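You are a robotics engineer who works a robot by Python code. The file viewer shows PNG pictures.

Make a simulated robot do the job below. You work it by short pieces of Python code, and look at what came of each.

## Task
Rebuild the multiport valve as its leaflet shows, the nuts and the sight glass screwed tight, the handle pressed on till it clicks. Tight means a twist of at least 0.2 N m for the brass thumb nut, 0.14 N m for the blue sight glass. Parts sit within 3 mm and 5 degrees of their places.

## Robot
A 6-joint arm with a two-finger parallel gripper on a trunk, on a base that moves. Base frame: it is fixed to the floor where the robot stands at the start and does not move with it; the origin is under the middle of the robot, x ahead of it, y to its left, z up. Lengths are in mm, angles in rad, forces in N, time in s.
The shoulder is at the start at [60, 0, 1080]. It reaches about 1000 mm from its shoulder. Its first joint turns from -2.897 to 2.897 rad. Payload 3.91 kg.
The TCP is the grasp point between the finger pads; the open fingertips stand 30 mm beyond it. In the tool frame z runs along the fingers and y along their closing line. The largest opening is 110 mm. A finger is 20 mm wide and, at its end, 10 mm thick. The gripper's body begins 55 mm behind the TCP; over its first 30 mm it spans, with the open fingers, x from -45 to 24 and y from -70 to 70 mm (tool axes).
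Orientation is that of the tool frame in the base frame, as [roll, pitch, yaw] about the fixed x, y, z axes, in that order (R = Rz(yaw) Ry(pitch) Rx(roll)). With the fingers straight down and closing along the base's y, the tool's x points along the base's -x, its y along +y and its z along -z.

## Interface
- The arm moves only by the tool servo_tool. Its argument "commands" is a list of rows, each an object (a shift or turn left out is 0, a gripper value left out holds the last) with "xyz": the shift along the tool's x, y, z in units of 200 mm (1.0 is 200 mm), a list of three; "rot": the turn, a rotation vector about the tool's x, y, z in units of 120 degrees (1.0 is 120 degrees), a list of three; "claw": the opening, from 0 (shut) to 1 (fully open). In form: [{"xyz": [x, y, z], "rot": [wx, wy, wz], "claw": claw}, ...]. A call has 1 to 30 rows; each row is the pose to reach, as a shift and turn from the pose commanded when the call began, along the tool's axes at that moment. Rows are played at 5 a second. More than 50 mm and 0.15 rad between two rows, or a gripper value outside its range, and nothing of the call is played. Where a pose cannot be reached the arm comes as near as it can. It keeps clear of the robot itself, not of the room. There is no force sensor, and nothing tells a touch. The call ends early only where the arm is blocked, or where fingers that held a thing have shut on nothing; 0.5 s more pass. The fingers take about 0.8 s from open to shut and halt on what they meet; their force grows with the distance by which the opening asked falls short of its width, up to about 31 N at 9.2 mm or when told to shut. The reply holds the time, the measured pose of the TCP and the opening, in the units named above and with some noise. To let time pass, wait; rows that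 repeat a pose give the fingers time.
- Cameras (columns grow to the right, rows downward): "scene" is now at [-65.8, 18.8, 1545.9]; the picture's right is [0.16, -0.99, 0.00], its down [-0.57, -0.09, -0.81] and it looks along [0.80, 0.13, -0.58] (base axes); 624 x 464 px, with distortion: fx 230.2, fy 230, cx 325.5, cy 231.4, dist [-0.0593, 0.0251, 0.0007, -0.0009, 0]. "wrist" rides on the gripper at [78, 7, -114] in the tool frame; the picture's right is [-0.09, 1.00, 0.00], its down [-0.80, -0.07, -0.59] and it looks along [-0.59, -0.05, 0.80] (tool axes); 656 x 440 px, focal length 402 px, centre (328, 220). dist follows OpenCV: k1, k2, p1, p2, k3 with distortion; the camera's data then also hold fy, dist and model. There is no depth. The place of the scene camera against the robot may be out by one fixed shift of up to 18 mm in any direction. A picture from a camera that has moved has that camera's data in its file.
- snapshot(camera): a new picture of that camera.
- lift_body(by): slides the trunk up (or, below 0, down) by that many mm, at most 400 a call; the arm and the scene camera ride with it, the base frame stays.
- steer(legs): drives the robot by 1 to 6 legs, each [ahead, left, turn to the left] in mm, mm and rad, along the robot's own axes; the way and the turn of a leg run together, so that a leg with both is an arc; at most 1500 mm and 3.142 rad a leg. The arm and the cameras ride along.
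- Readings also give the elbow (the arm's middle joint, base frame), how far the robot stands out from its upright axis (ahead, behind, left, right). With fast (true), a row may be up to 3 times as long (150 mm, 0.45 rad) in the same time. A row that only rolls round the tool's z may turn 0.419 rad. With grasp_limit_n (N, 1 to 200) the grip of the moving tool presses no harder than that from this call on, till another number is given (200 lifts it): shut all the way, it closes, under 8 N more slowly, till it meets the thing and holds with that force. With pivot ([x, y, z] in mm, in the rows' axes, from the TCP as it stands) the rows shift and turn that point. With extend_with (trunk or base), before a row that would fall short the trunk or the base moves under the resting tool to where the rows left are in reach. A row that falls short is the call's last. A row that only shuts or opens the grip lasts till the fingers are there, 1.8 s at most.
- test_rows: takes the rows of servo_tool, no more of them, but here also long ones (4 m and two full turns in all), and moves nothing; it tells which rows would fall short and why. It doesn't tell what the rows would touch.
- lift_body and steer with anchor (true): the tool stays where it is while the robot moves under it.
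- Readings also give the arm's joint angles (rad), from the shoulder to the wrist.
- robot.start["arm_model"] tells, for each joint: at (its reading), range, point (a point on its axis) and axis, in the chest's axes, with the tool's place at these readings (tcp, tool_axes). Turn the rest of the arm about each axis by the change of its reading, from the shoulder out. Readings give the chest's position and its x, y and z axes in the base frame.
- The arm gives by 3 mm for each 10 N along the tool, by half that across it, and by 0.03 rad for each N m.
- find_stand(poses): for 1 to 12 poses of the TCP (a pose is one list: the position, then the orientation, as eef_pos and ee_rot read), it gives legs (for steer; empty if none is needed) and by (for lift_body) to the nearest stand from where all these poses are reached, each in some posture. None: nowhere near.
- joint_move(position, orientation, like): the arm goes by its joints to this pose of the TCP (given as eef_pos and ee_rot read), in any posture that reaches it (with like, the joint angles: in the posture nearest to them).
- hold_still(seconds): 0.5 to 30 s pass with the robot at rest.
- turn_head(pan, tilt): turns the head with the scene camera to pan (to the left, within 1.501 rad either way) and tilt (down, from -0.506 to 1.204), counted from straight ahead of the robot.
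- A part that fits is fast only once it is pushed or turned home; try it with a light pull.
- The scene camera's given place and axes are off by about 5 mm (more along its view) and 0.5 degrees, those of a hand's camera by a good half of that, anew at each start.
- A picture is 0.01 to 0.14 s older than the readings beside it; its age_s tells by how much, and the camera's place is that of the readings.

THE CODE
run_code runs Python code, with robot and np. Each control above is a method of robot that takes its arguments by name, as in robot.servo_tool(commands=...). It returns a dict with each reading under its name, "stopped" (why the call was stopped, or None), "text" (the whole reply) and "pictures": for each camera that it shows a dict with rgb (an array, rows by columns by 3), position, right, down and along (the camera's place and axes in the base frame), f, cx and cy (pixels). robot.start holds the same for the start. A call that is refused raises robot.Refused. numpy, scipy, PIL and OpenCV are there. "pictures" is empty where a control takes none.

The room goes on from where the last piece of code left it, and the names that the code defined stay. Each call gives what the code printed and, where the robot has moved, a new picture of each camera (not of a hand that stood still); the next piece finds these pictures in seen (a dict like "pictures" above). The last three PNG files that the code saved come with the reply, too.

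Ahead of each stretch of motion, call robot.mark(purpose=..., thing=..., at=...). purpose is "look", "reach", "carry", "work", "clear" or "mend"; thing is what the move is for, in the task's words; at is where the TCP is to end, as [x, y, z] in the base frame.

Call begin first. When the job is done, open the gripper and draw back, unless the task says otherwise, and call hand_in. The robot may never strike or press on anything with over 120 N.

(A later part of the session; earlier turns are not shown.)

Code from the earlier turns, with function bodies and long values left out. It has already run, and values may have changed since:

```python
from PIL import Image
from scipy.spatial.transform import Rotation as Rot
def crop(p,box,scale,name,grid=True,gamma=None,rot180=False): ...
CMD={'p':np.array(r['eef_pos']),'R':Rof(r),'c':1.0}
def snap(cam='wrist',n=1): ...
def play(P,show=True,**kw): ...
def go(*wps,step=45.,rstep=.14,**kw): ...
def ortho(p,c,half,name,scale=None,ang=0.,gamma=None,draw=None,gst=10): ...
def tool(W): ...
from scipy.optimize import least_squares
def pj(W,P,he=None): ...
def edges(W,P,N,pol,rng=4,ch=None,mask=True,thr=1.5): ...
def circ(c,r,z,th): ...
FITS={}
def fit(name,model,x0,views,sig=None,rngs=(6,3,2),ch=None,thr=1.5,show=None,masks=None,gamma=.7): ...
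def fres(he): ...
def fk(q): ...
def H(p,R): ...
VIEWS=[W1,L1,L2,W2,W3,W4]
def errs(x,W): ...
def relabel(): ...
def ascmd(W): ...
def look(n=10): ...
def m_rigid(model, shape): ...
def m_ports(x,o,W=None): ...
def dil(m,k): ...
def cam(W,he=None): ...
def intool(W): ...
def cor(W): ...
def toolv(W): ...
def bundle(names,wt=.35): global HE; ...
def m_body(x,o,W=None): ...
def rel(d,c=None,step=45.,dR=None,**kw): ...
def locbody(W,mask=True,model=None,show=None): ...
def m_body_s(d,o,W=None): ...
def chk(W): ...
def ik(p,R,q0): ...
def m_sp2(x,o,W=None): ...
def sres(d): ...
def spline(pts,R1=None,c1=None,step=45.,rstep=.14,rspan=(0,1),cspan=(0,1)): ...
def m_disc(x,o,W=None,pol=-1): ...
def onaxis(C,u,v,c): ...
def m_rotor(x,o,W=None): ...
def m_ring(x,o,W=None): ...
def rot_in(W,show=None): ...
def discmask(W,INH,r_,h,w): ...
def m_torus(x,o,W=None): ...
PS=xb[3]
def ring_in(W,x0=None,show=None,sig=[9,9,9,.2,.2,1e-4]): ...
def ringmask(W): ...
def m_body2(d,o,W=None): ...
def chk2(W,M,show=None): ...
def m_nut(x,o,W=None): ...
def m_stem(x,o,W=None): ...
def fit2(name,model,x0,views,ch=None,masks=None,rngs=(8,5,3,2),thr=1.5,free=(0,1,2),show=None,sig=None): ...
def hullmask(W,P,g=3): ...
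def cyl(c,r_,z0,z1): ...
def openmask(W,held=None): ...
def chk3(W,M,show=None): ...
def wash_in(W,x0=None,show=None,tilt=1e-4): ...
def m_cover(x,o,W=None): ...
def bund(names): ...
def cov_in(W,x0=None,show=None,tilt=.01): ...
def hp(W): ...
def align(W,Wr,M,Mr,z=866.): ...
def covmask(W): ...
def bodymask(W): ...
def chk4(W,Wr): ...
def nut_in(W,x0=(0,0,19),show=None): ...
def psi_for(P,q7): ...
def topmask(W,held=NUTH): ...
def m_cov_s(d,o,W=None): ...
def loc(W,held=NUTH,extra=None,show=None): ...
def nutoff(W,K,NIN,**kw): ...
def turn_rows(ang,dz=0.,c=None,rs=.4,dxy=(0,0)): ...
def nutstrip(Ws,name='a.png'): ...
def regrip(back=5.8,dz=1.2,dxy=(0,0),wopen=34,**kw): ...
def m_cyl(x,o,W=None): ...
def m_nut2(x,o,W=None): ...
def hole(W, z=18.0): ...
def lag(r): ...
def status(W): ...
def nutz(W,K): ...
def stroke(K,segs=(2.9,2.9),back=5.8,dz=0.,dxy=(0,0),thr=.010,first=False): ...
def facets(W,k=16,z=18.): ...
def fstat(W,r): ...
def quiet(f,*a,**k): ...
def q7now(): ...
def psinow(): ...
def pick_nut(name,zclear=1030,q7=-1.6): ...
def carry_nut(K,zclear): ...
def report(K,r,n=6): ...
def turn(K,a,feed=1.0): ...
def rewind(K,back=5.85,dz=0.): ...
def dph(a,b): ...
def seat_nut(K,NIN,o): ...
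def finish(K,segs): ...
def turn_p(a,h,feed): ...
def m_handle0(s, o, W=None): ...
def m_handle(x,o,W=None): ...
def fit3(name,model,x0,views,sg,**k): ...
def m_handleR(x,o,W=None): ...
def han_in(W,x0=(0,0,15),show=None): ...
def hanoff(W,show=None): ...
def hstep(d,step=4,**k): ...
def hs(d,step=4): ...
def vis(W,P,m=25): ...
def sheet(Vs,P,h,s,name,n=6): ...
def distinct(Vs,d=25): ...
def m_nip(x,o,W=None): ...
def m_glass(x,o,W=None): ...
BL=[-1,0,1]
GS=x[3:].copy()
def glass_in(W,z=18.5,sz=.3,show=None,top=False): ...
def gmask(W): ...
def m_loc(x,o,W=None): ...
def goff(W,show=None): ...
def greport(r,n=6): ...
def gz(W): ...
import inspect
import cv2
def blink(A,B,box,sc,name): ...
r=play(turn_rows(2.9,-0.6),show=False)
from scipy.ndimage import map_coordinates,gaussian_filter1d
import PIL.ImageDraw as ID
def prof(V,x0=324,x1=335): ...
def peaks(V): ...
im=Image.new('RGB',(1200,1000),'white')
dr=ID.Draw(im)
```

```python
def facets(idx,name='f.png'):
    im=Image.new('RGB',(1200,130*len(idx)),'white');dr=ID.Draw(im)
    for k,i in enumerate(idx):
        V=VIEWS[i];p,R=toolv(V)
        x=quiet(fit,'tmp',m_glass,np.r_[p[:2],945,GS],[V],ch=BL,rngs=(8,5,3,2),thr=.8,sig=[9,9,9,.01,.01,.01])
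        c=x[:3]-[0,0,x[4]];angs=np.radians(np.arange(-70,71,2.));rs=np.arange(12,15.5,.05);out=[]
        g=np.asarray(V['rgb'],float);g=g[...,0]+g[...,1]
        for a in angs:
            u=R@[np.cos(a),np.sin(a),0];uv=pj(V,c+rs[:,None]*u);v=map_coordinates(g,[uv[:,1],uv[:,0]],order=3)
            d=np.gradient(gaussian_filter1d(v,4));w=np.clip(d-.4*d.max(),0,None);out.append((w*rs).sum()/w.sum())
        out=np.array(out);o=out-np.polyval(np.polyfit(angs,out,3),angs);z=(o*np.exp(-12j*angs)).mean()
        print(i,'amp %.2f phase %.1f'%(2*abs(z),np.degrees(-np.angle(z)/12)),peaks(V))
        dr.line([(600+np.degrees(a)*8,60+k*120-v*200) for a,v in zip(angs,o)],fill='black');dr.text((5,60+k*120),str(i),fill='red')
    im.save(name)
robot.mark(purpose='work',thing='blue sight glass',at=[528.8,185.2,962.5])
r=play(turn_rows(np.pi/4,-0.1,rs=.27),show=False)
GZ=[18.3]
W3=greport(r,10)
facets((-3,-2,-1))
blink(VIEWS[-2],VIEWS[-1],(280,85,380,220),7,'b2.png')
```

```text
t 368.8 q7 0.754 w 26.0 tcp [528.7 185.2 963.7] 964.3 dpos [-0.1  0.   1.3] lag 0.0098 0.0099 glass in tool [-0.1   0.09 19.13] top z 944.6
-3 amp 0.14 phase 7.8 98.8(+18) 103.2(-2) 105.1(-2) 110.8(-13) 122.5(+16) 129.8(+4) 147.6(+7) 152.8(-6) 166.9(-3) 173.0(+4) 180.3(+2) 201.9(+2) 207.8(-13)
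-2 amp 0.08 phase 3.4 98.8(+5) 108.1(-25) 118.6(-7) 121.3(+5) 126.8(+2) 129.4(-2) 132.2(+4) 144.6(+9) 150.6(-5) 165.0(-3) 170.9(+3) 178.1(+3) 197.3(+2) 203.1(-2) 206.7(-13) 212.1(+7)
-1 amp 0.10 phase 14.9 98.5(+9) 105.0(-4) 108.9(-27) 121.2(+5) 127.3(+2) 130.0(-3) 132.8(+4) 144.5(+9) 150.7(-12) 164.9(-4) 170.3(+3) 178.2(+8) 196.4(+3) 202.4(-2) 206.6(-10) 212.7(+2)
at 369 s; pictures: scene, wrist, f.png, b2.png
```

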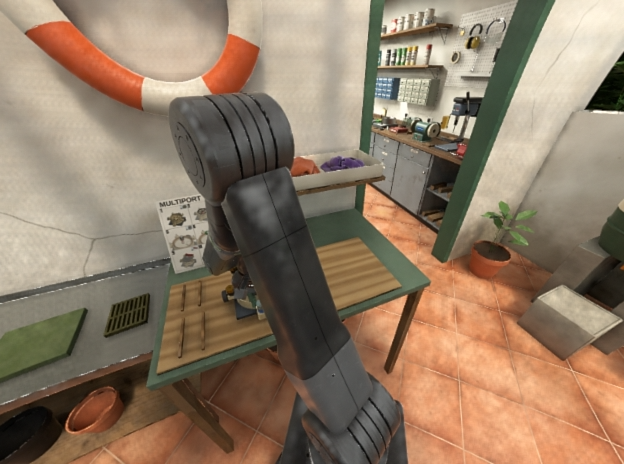

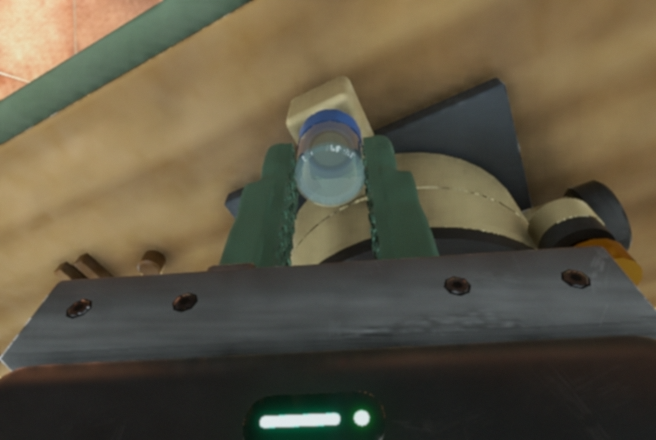

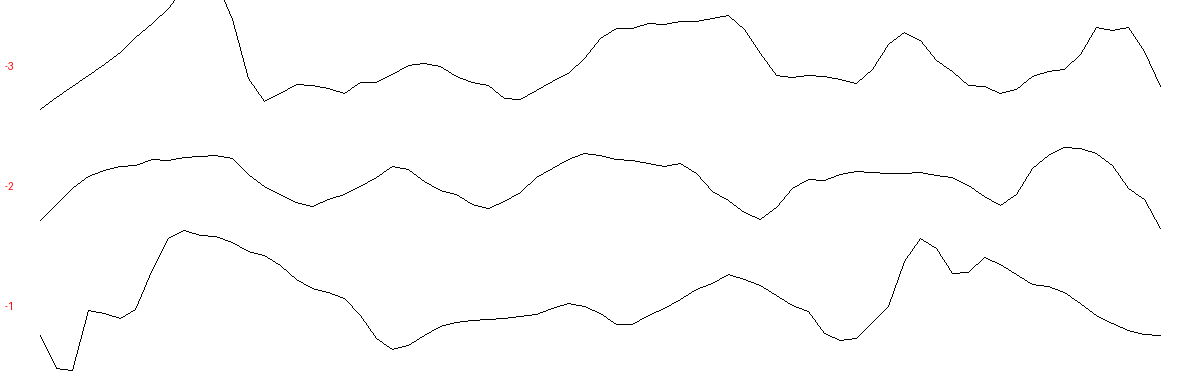

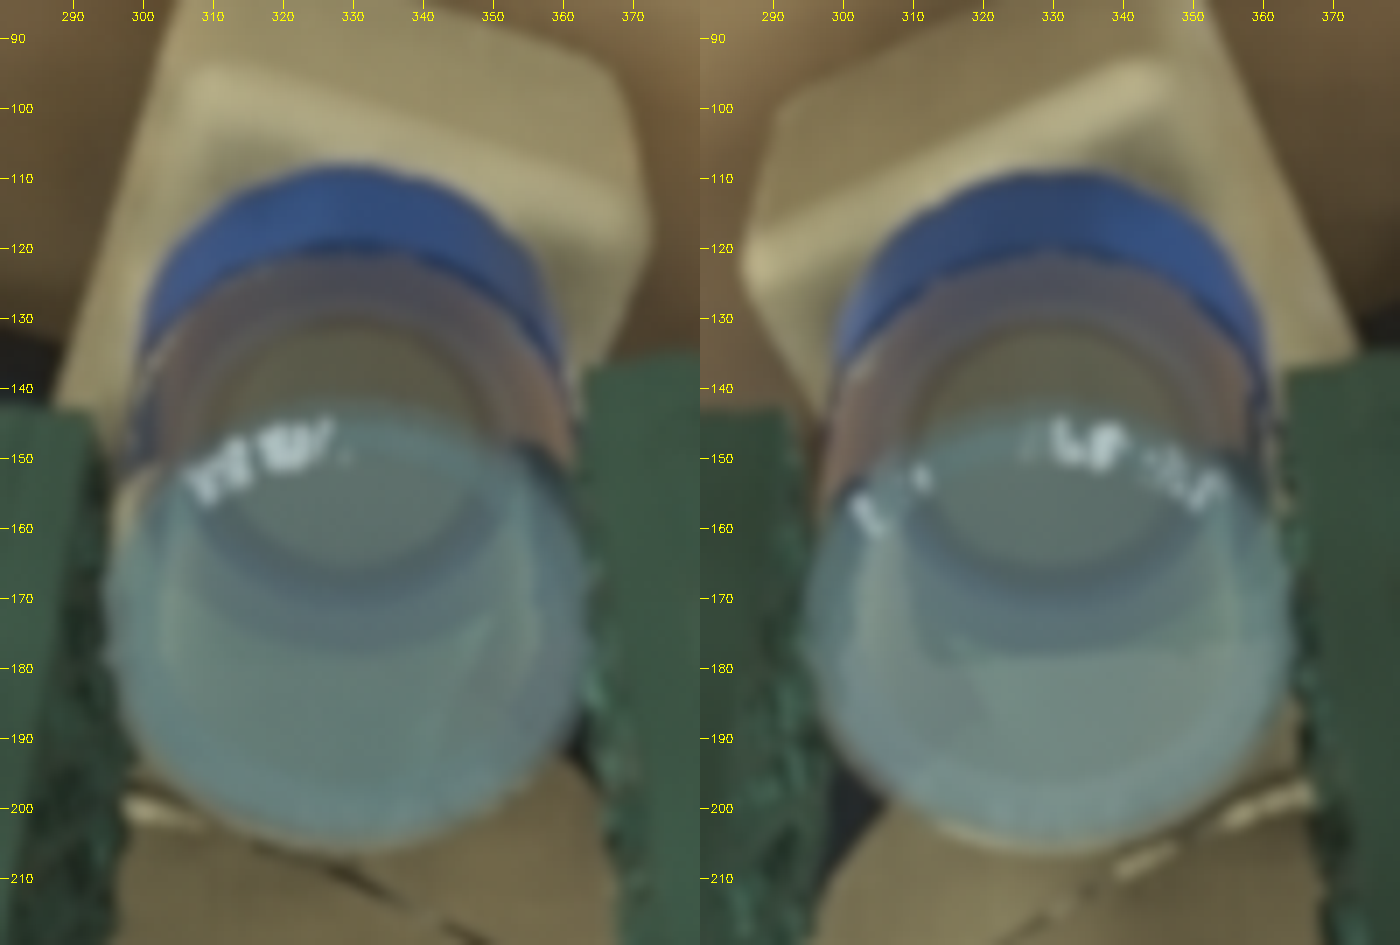

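```python
robot.mark(purpose='clear',thing='blue sight glass',at=[528.8,185.2,962.5])
r=go((None,None,33/110),show=False)
W4=greport(r,10)
def relpose(A,B):
    ga=cv2.cvtColor(np.asarray(A['rgb']).astype(np.uint8),cv2.COLOR_RGB2GRAY);gb=cv2.cvtColor(np.asarray(B['rgb']).astype(np.uint8),cv2.COLOR_RGB2GRAY)
    m=np.zeros_like(ga);m[8:240,8:-8]=255;m[125:,205:455]=0;m[240:268,40:190]=255
    p0=cv2.goodFeaturesToTrack(ga,150,.004,8,mask=m,blockSize=7)
    p1,st,er=cv2.calcOpticalFlowPyrLK(ga,gb,p0,None,winSize=(15,15),maxLevel=2)
    a=p0[st[:,0]==1,0];b=p1[st[:,0]==1,0]
    o,Rc=cam(A);d=np.c_[(a-[327.5,219.5])/402,np.ones(len(a))]@Rc.T
    z=np.where((a[:,0]>280)&(a[:,0]<375)&(a[:,1]>68),905,863.)
    keep=(a[:,0]/250+a[:,1]/148)>1.03
    P=o+d*((z-o[2])/d[:,2])[:,None];c=toolv(A)[0]
    def res(x): return (pj(A,(P-c)@Rot.from_rotvec([0,0,x[3]]).as_matrix()+c-x[:3])-pj(A,P)-(b-a))[keep].ravel()
    s=least_squares(res,np.zeros(4),loss='soft_l1',f_scale=.15,x_scale=[1,1,1,.005])
    print('n',keep.sum(),'shift',s.x[:3].round(2),'yaw %.4f'%s.x[3],'med res %.2f'%np.median(abs(s.fun)))
relpose(W3,W4)
facets((-2,-1))
```

```text
t 369.8 q7 0.761 w 33.2 tcp [529.2 185.  963.9] 964.0 dpos [ 0.4 -0.2  1.5] lag -0.0012 -0.0019 glass in tool [-0.4   0.27 19.17] top z 944.8
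n 81 shift [-0.13  0.16 -0.19] yaw -0.0105 med res 0.80
-2 amp 0.10 phase 14.9 98.5(+9) 105.0(-4) 108.9(-27) 121.2(+5) 127.3(+2) 130.0(-3) 132.8(+4) 144.5(+9) 150.7(-12) 164.9(-4) 170.3(+3) 178.2(+8) 196.4(+3) 202.4(-2) 206.6(-10) 212.7(+2)
-1 amp 0.10 phase 13.8 98.7(+8) 105.5(-4) 109.5(-21) 113.1(+1) 121.7(+3) 127.7(+2) 130.3(-3) 133.1(+4) 145.1(+16) 151.5(-10) 165.6(-4) 170.2(+3) 178.8(+7) 196.8(+3) 202.9(-2) 207.0(-12) 210.3(+2)
at 370 s; pictures: scene, wrist, f.png
```

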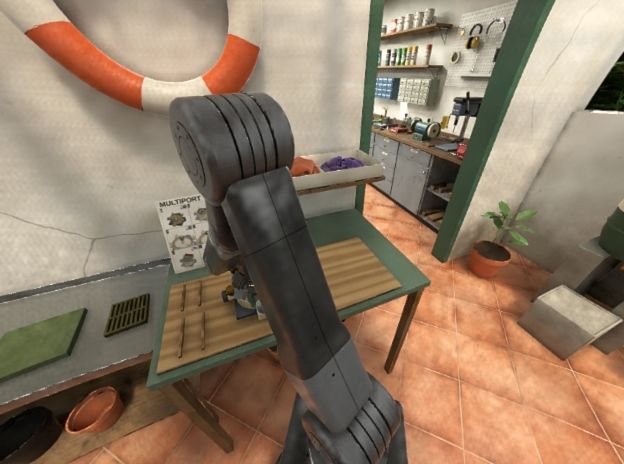

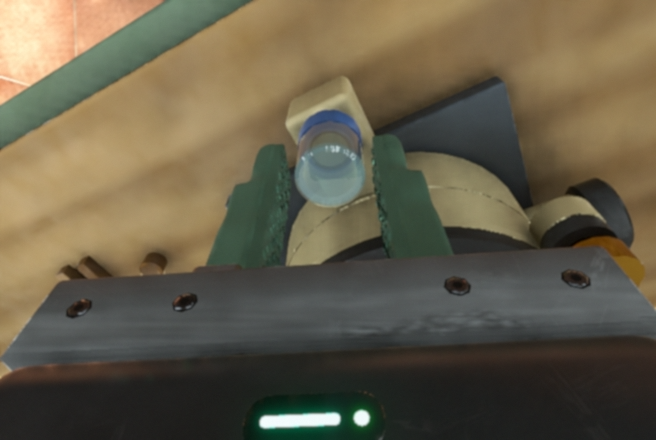

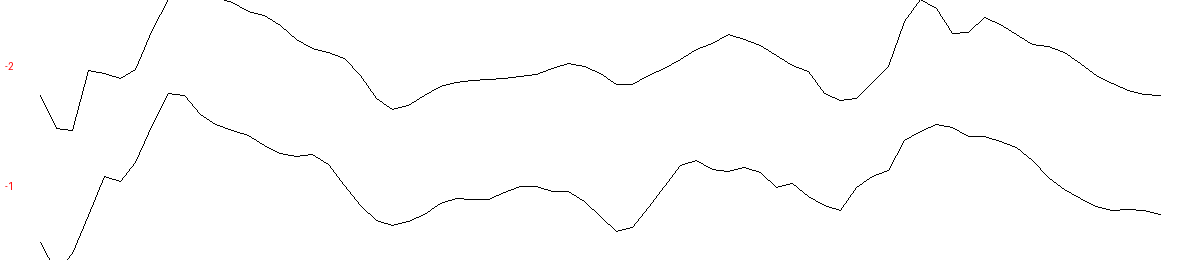

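```python
p0=CMD['p'].copy();R0=CMD['R'].copy()
end=np.array([515.,172.,1185.])
robot.mark(purpose='clear',thing='multiport valve',at=end.tolist())
P=[]
for h in (12,34,66,104,144,182,208,end[2]-p0[2]):
    s=np.clip((h-34)/(end[2]-p0[2]-34),0,1);s2=np.clip((h-66)/(end[2]-p0[2]-66),0,1)
    P.append((np.r_[p0[:2]+(end[:2]-p0[:2])*s,p0[2]+h],Rot.from_euler('z',.3*s2).as_matrix()@R0,33/110+(1-33/110)*np.clip((h-104)/(end[2]-p0[2]-104),0,1)))
r=play(P)
Wf=quiet(look,12)
crop(Wf,(170,70,490,290),4,'final.png',.8)
ortho(cor(Wf),np.array([622.7,244.2,1008.]),130,'o.png',ang=PS)
```

```text
t 372.5 pos [514.5, 171.9, 1184.3] cmd [ 515.  172. 1185.] drot [-0.003  0.002 -0.003] w 110.0 q [-0.96, 0.218, 0.0, 1.557, 0.0, 1.368, 0.473]
at 373 s; pictures: scene, wrist, final.png, o.png
```

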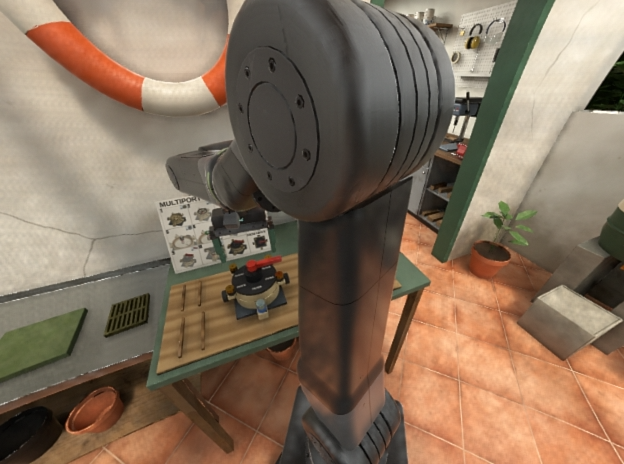

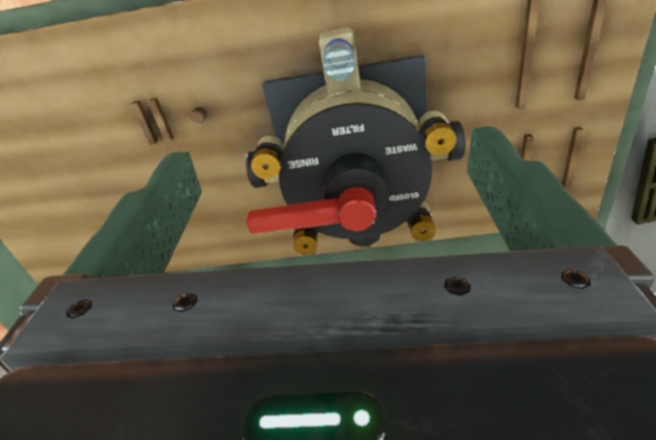

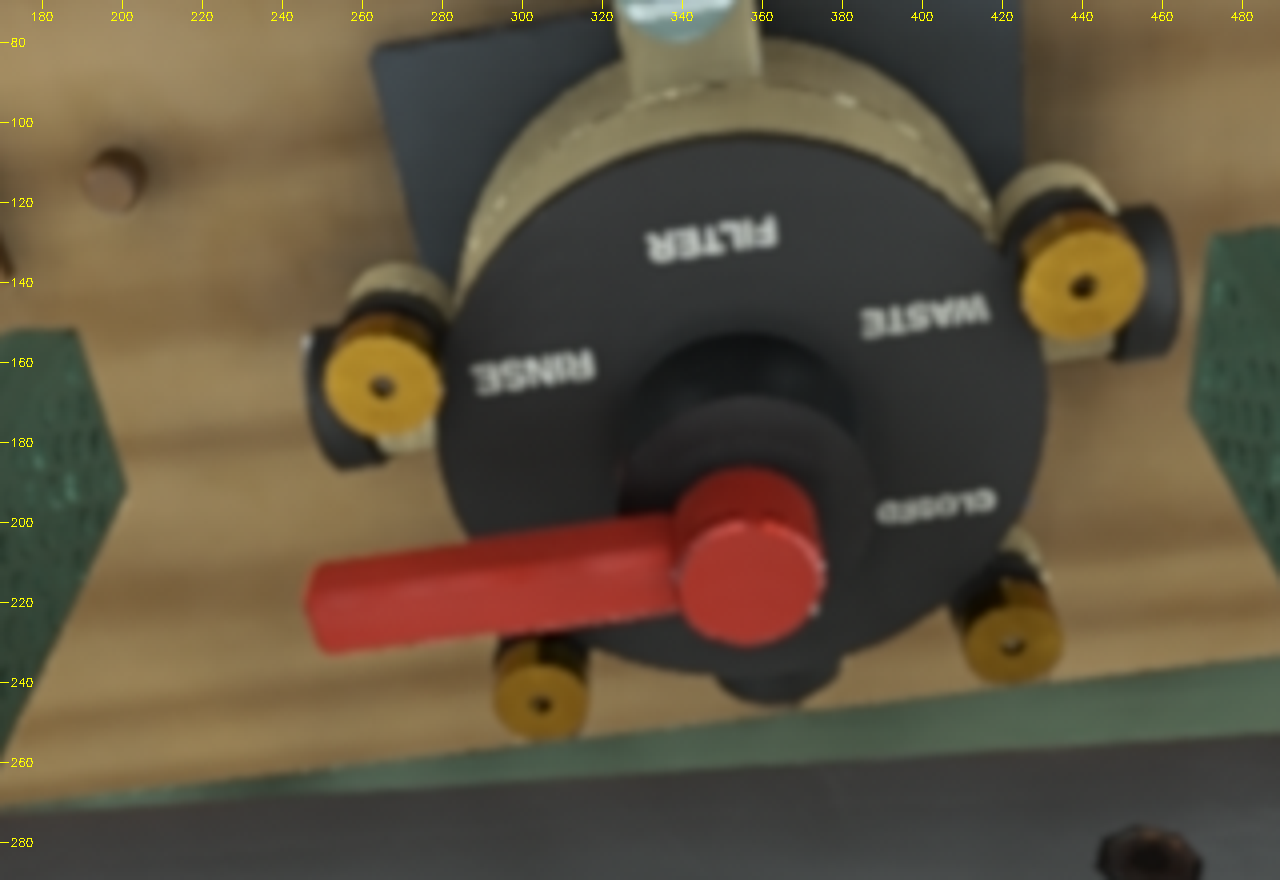

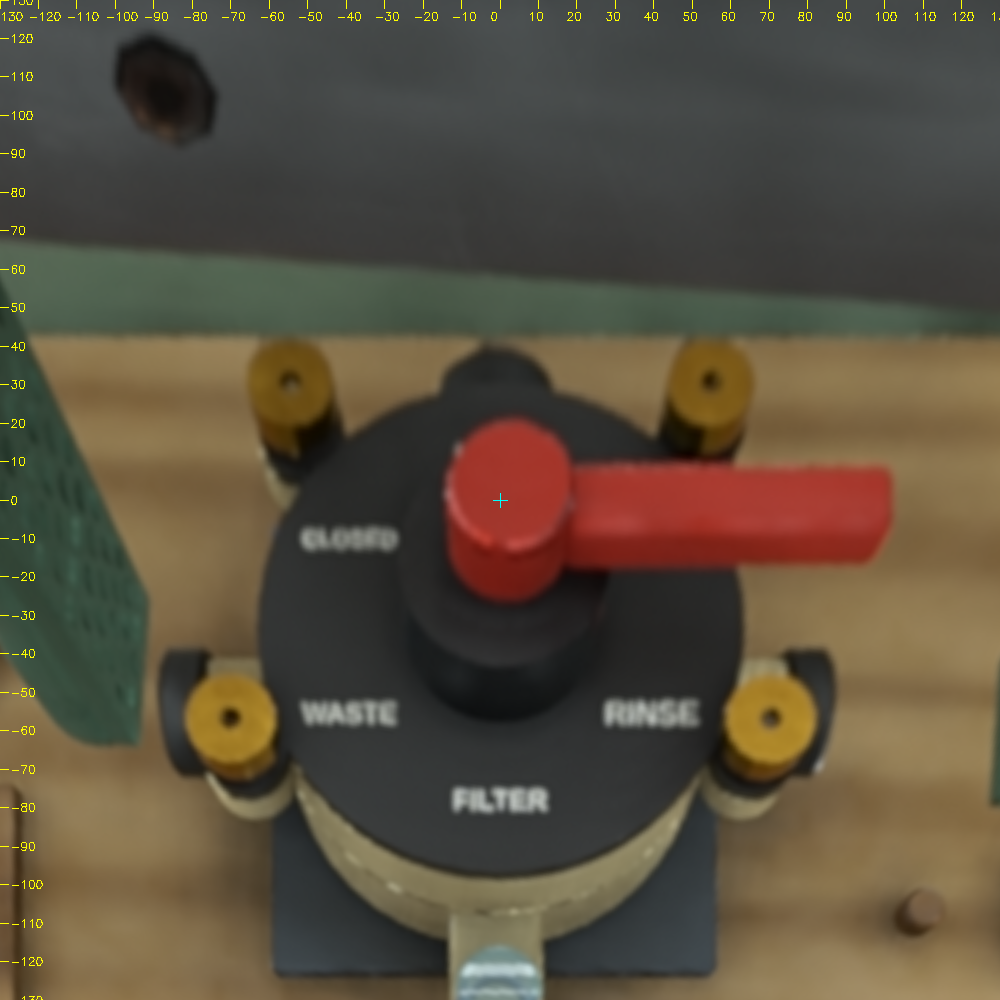

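```python
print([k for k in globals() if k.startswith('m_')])
d=quiet(fit,'loc',m_cov_s,np.zeros(4),[Wf],sig=[9,9,1,.002],rngs=(5,3,2));print('cover',d)
def m_hubtop(x,o,W=None):
    b=np.arctan2(x[1]-o[1],x[0]-o[0]);P,T=circ(x[:2],x[3],x[2],b+np.radians(np.arange(-60,85,6.)));return P,T,-1
RD=np.array([1,-.5,-.5])
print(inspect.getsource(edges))
for k,v in FITS.items():
    if 'han' in k.lower() or 'hub' in k.lower(): print(k,v['x'],v['model'].__name__)
S=snap('scene',12)
crop(S,(205,215,315,335),9,'s.png',.9)
ortho(cor(Wf),np.array([622.7,244.2,1014.]),45,'o.png',ang=PS)
ortho(cor(Wf),np.array([622.7,244.2,952.6]),110,'o2.png',ang=PS)
```

```text
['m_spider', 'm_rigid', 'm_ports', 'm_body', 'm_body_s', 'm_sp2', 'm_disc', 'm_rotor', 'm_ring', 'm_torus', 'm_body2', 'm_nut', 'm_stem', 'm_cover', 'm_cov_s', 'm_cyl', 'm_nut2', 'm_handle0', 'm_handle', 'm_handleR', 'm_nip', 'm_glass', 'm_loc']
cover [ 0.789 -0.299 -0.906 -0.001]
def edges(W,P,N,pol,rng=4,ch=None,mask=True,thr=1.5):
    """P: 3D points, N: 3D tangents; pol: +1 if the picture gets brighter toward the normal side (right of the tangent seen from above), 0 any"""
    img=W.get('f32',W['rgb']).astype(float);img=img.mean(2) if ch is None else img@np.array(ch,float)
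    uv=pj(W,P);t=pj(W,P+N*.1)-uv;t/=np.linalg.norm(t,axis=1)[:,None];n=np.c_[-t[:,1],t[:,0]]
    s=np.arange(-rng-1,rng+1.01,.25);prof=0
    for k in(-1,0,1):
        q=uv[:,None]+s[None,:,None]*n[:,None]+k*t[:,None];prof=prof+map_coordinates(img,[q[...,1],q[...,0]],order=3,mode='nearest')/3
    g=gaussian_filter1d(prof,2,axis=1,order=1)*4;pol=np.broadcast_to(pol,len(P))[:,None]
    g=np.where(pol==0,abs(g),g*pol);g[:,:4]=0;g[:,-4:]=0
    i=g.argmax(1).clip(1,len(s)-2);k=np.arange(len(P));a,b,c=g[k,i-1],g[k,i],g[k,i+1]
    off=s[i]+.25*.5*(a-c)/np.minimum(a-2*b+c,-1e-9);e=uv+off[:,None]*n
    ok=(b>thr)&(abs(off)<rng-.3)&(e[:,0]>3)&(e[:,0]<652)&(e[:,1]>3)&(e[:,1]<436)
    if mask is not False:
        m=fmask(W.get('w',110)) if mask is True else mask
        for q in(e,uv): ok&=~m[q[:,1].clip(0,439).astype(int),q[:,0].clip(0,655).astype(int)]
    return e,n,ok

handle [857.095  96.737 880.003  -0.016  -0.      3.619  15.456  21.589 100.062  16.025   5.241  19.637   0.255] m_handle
at 373 s; pictures: s.png, o.png, o2.png
```

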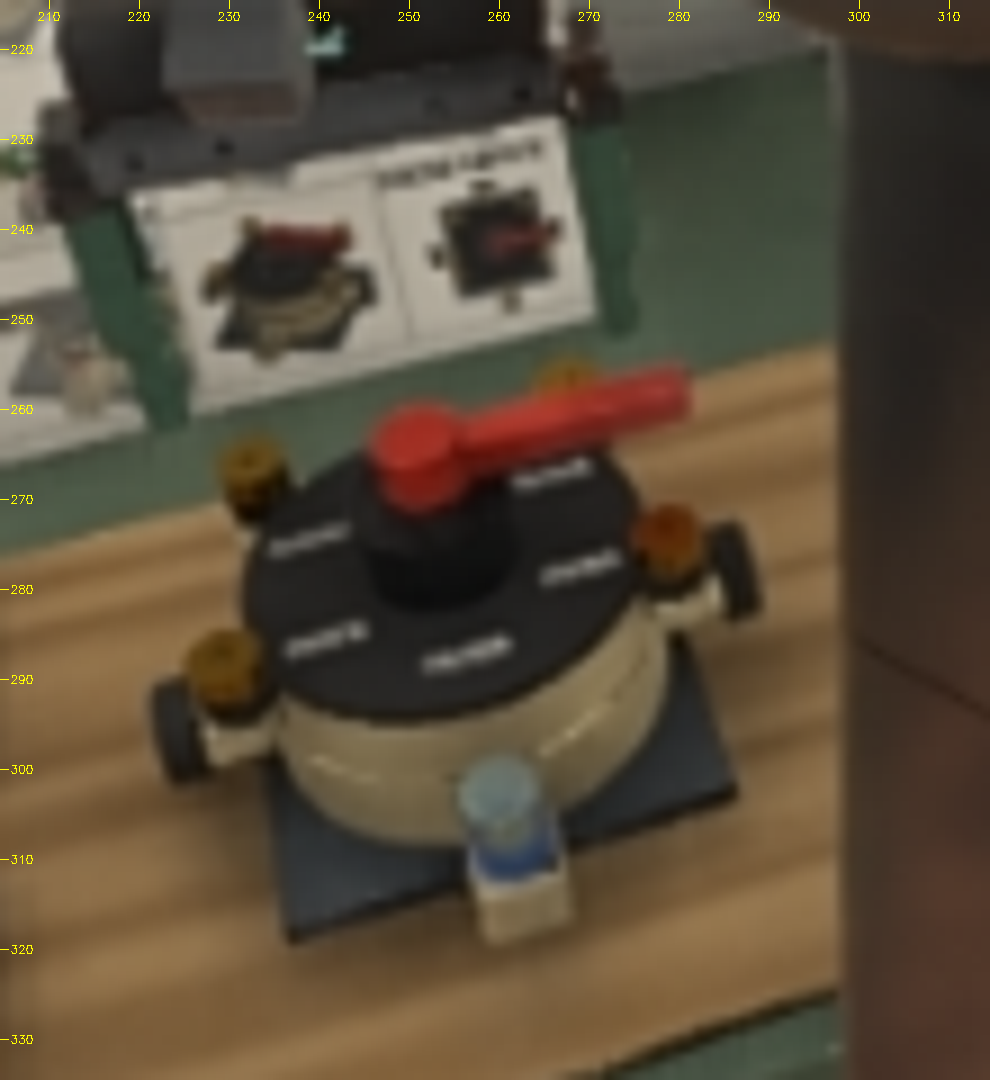

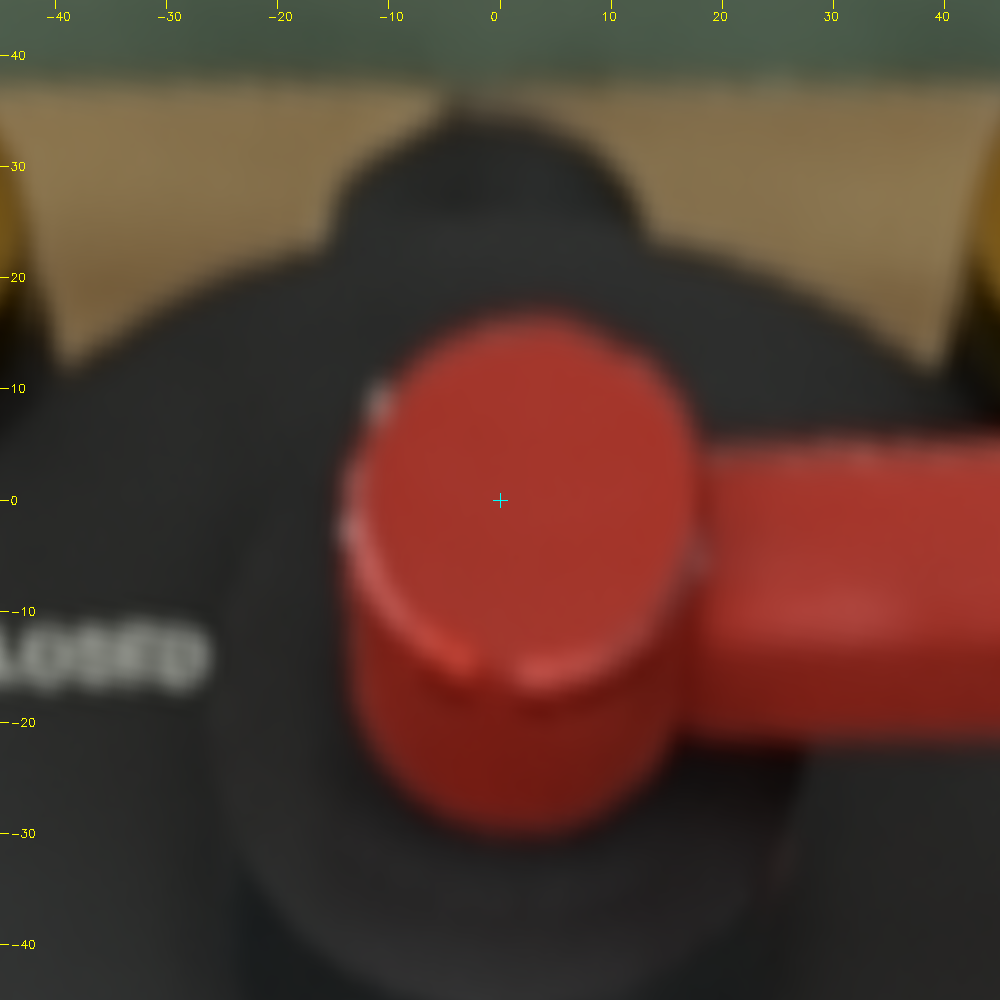

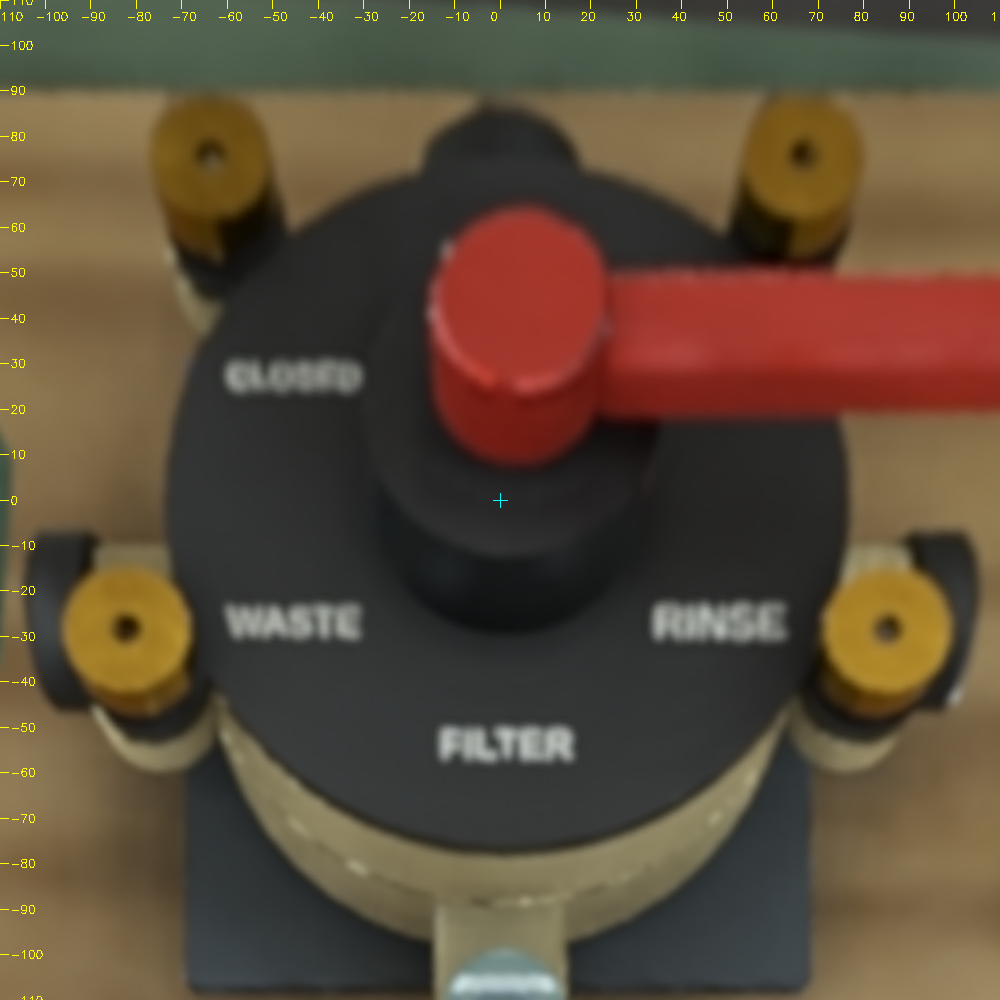

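Request:
hand_in()

```text
Handed in.
```

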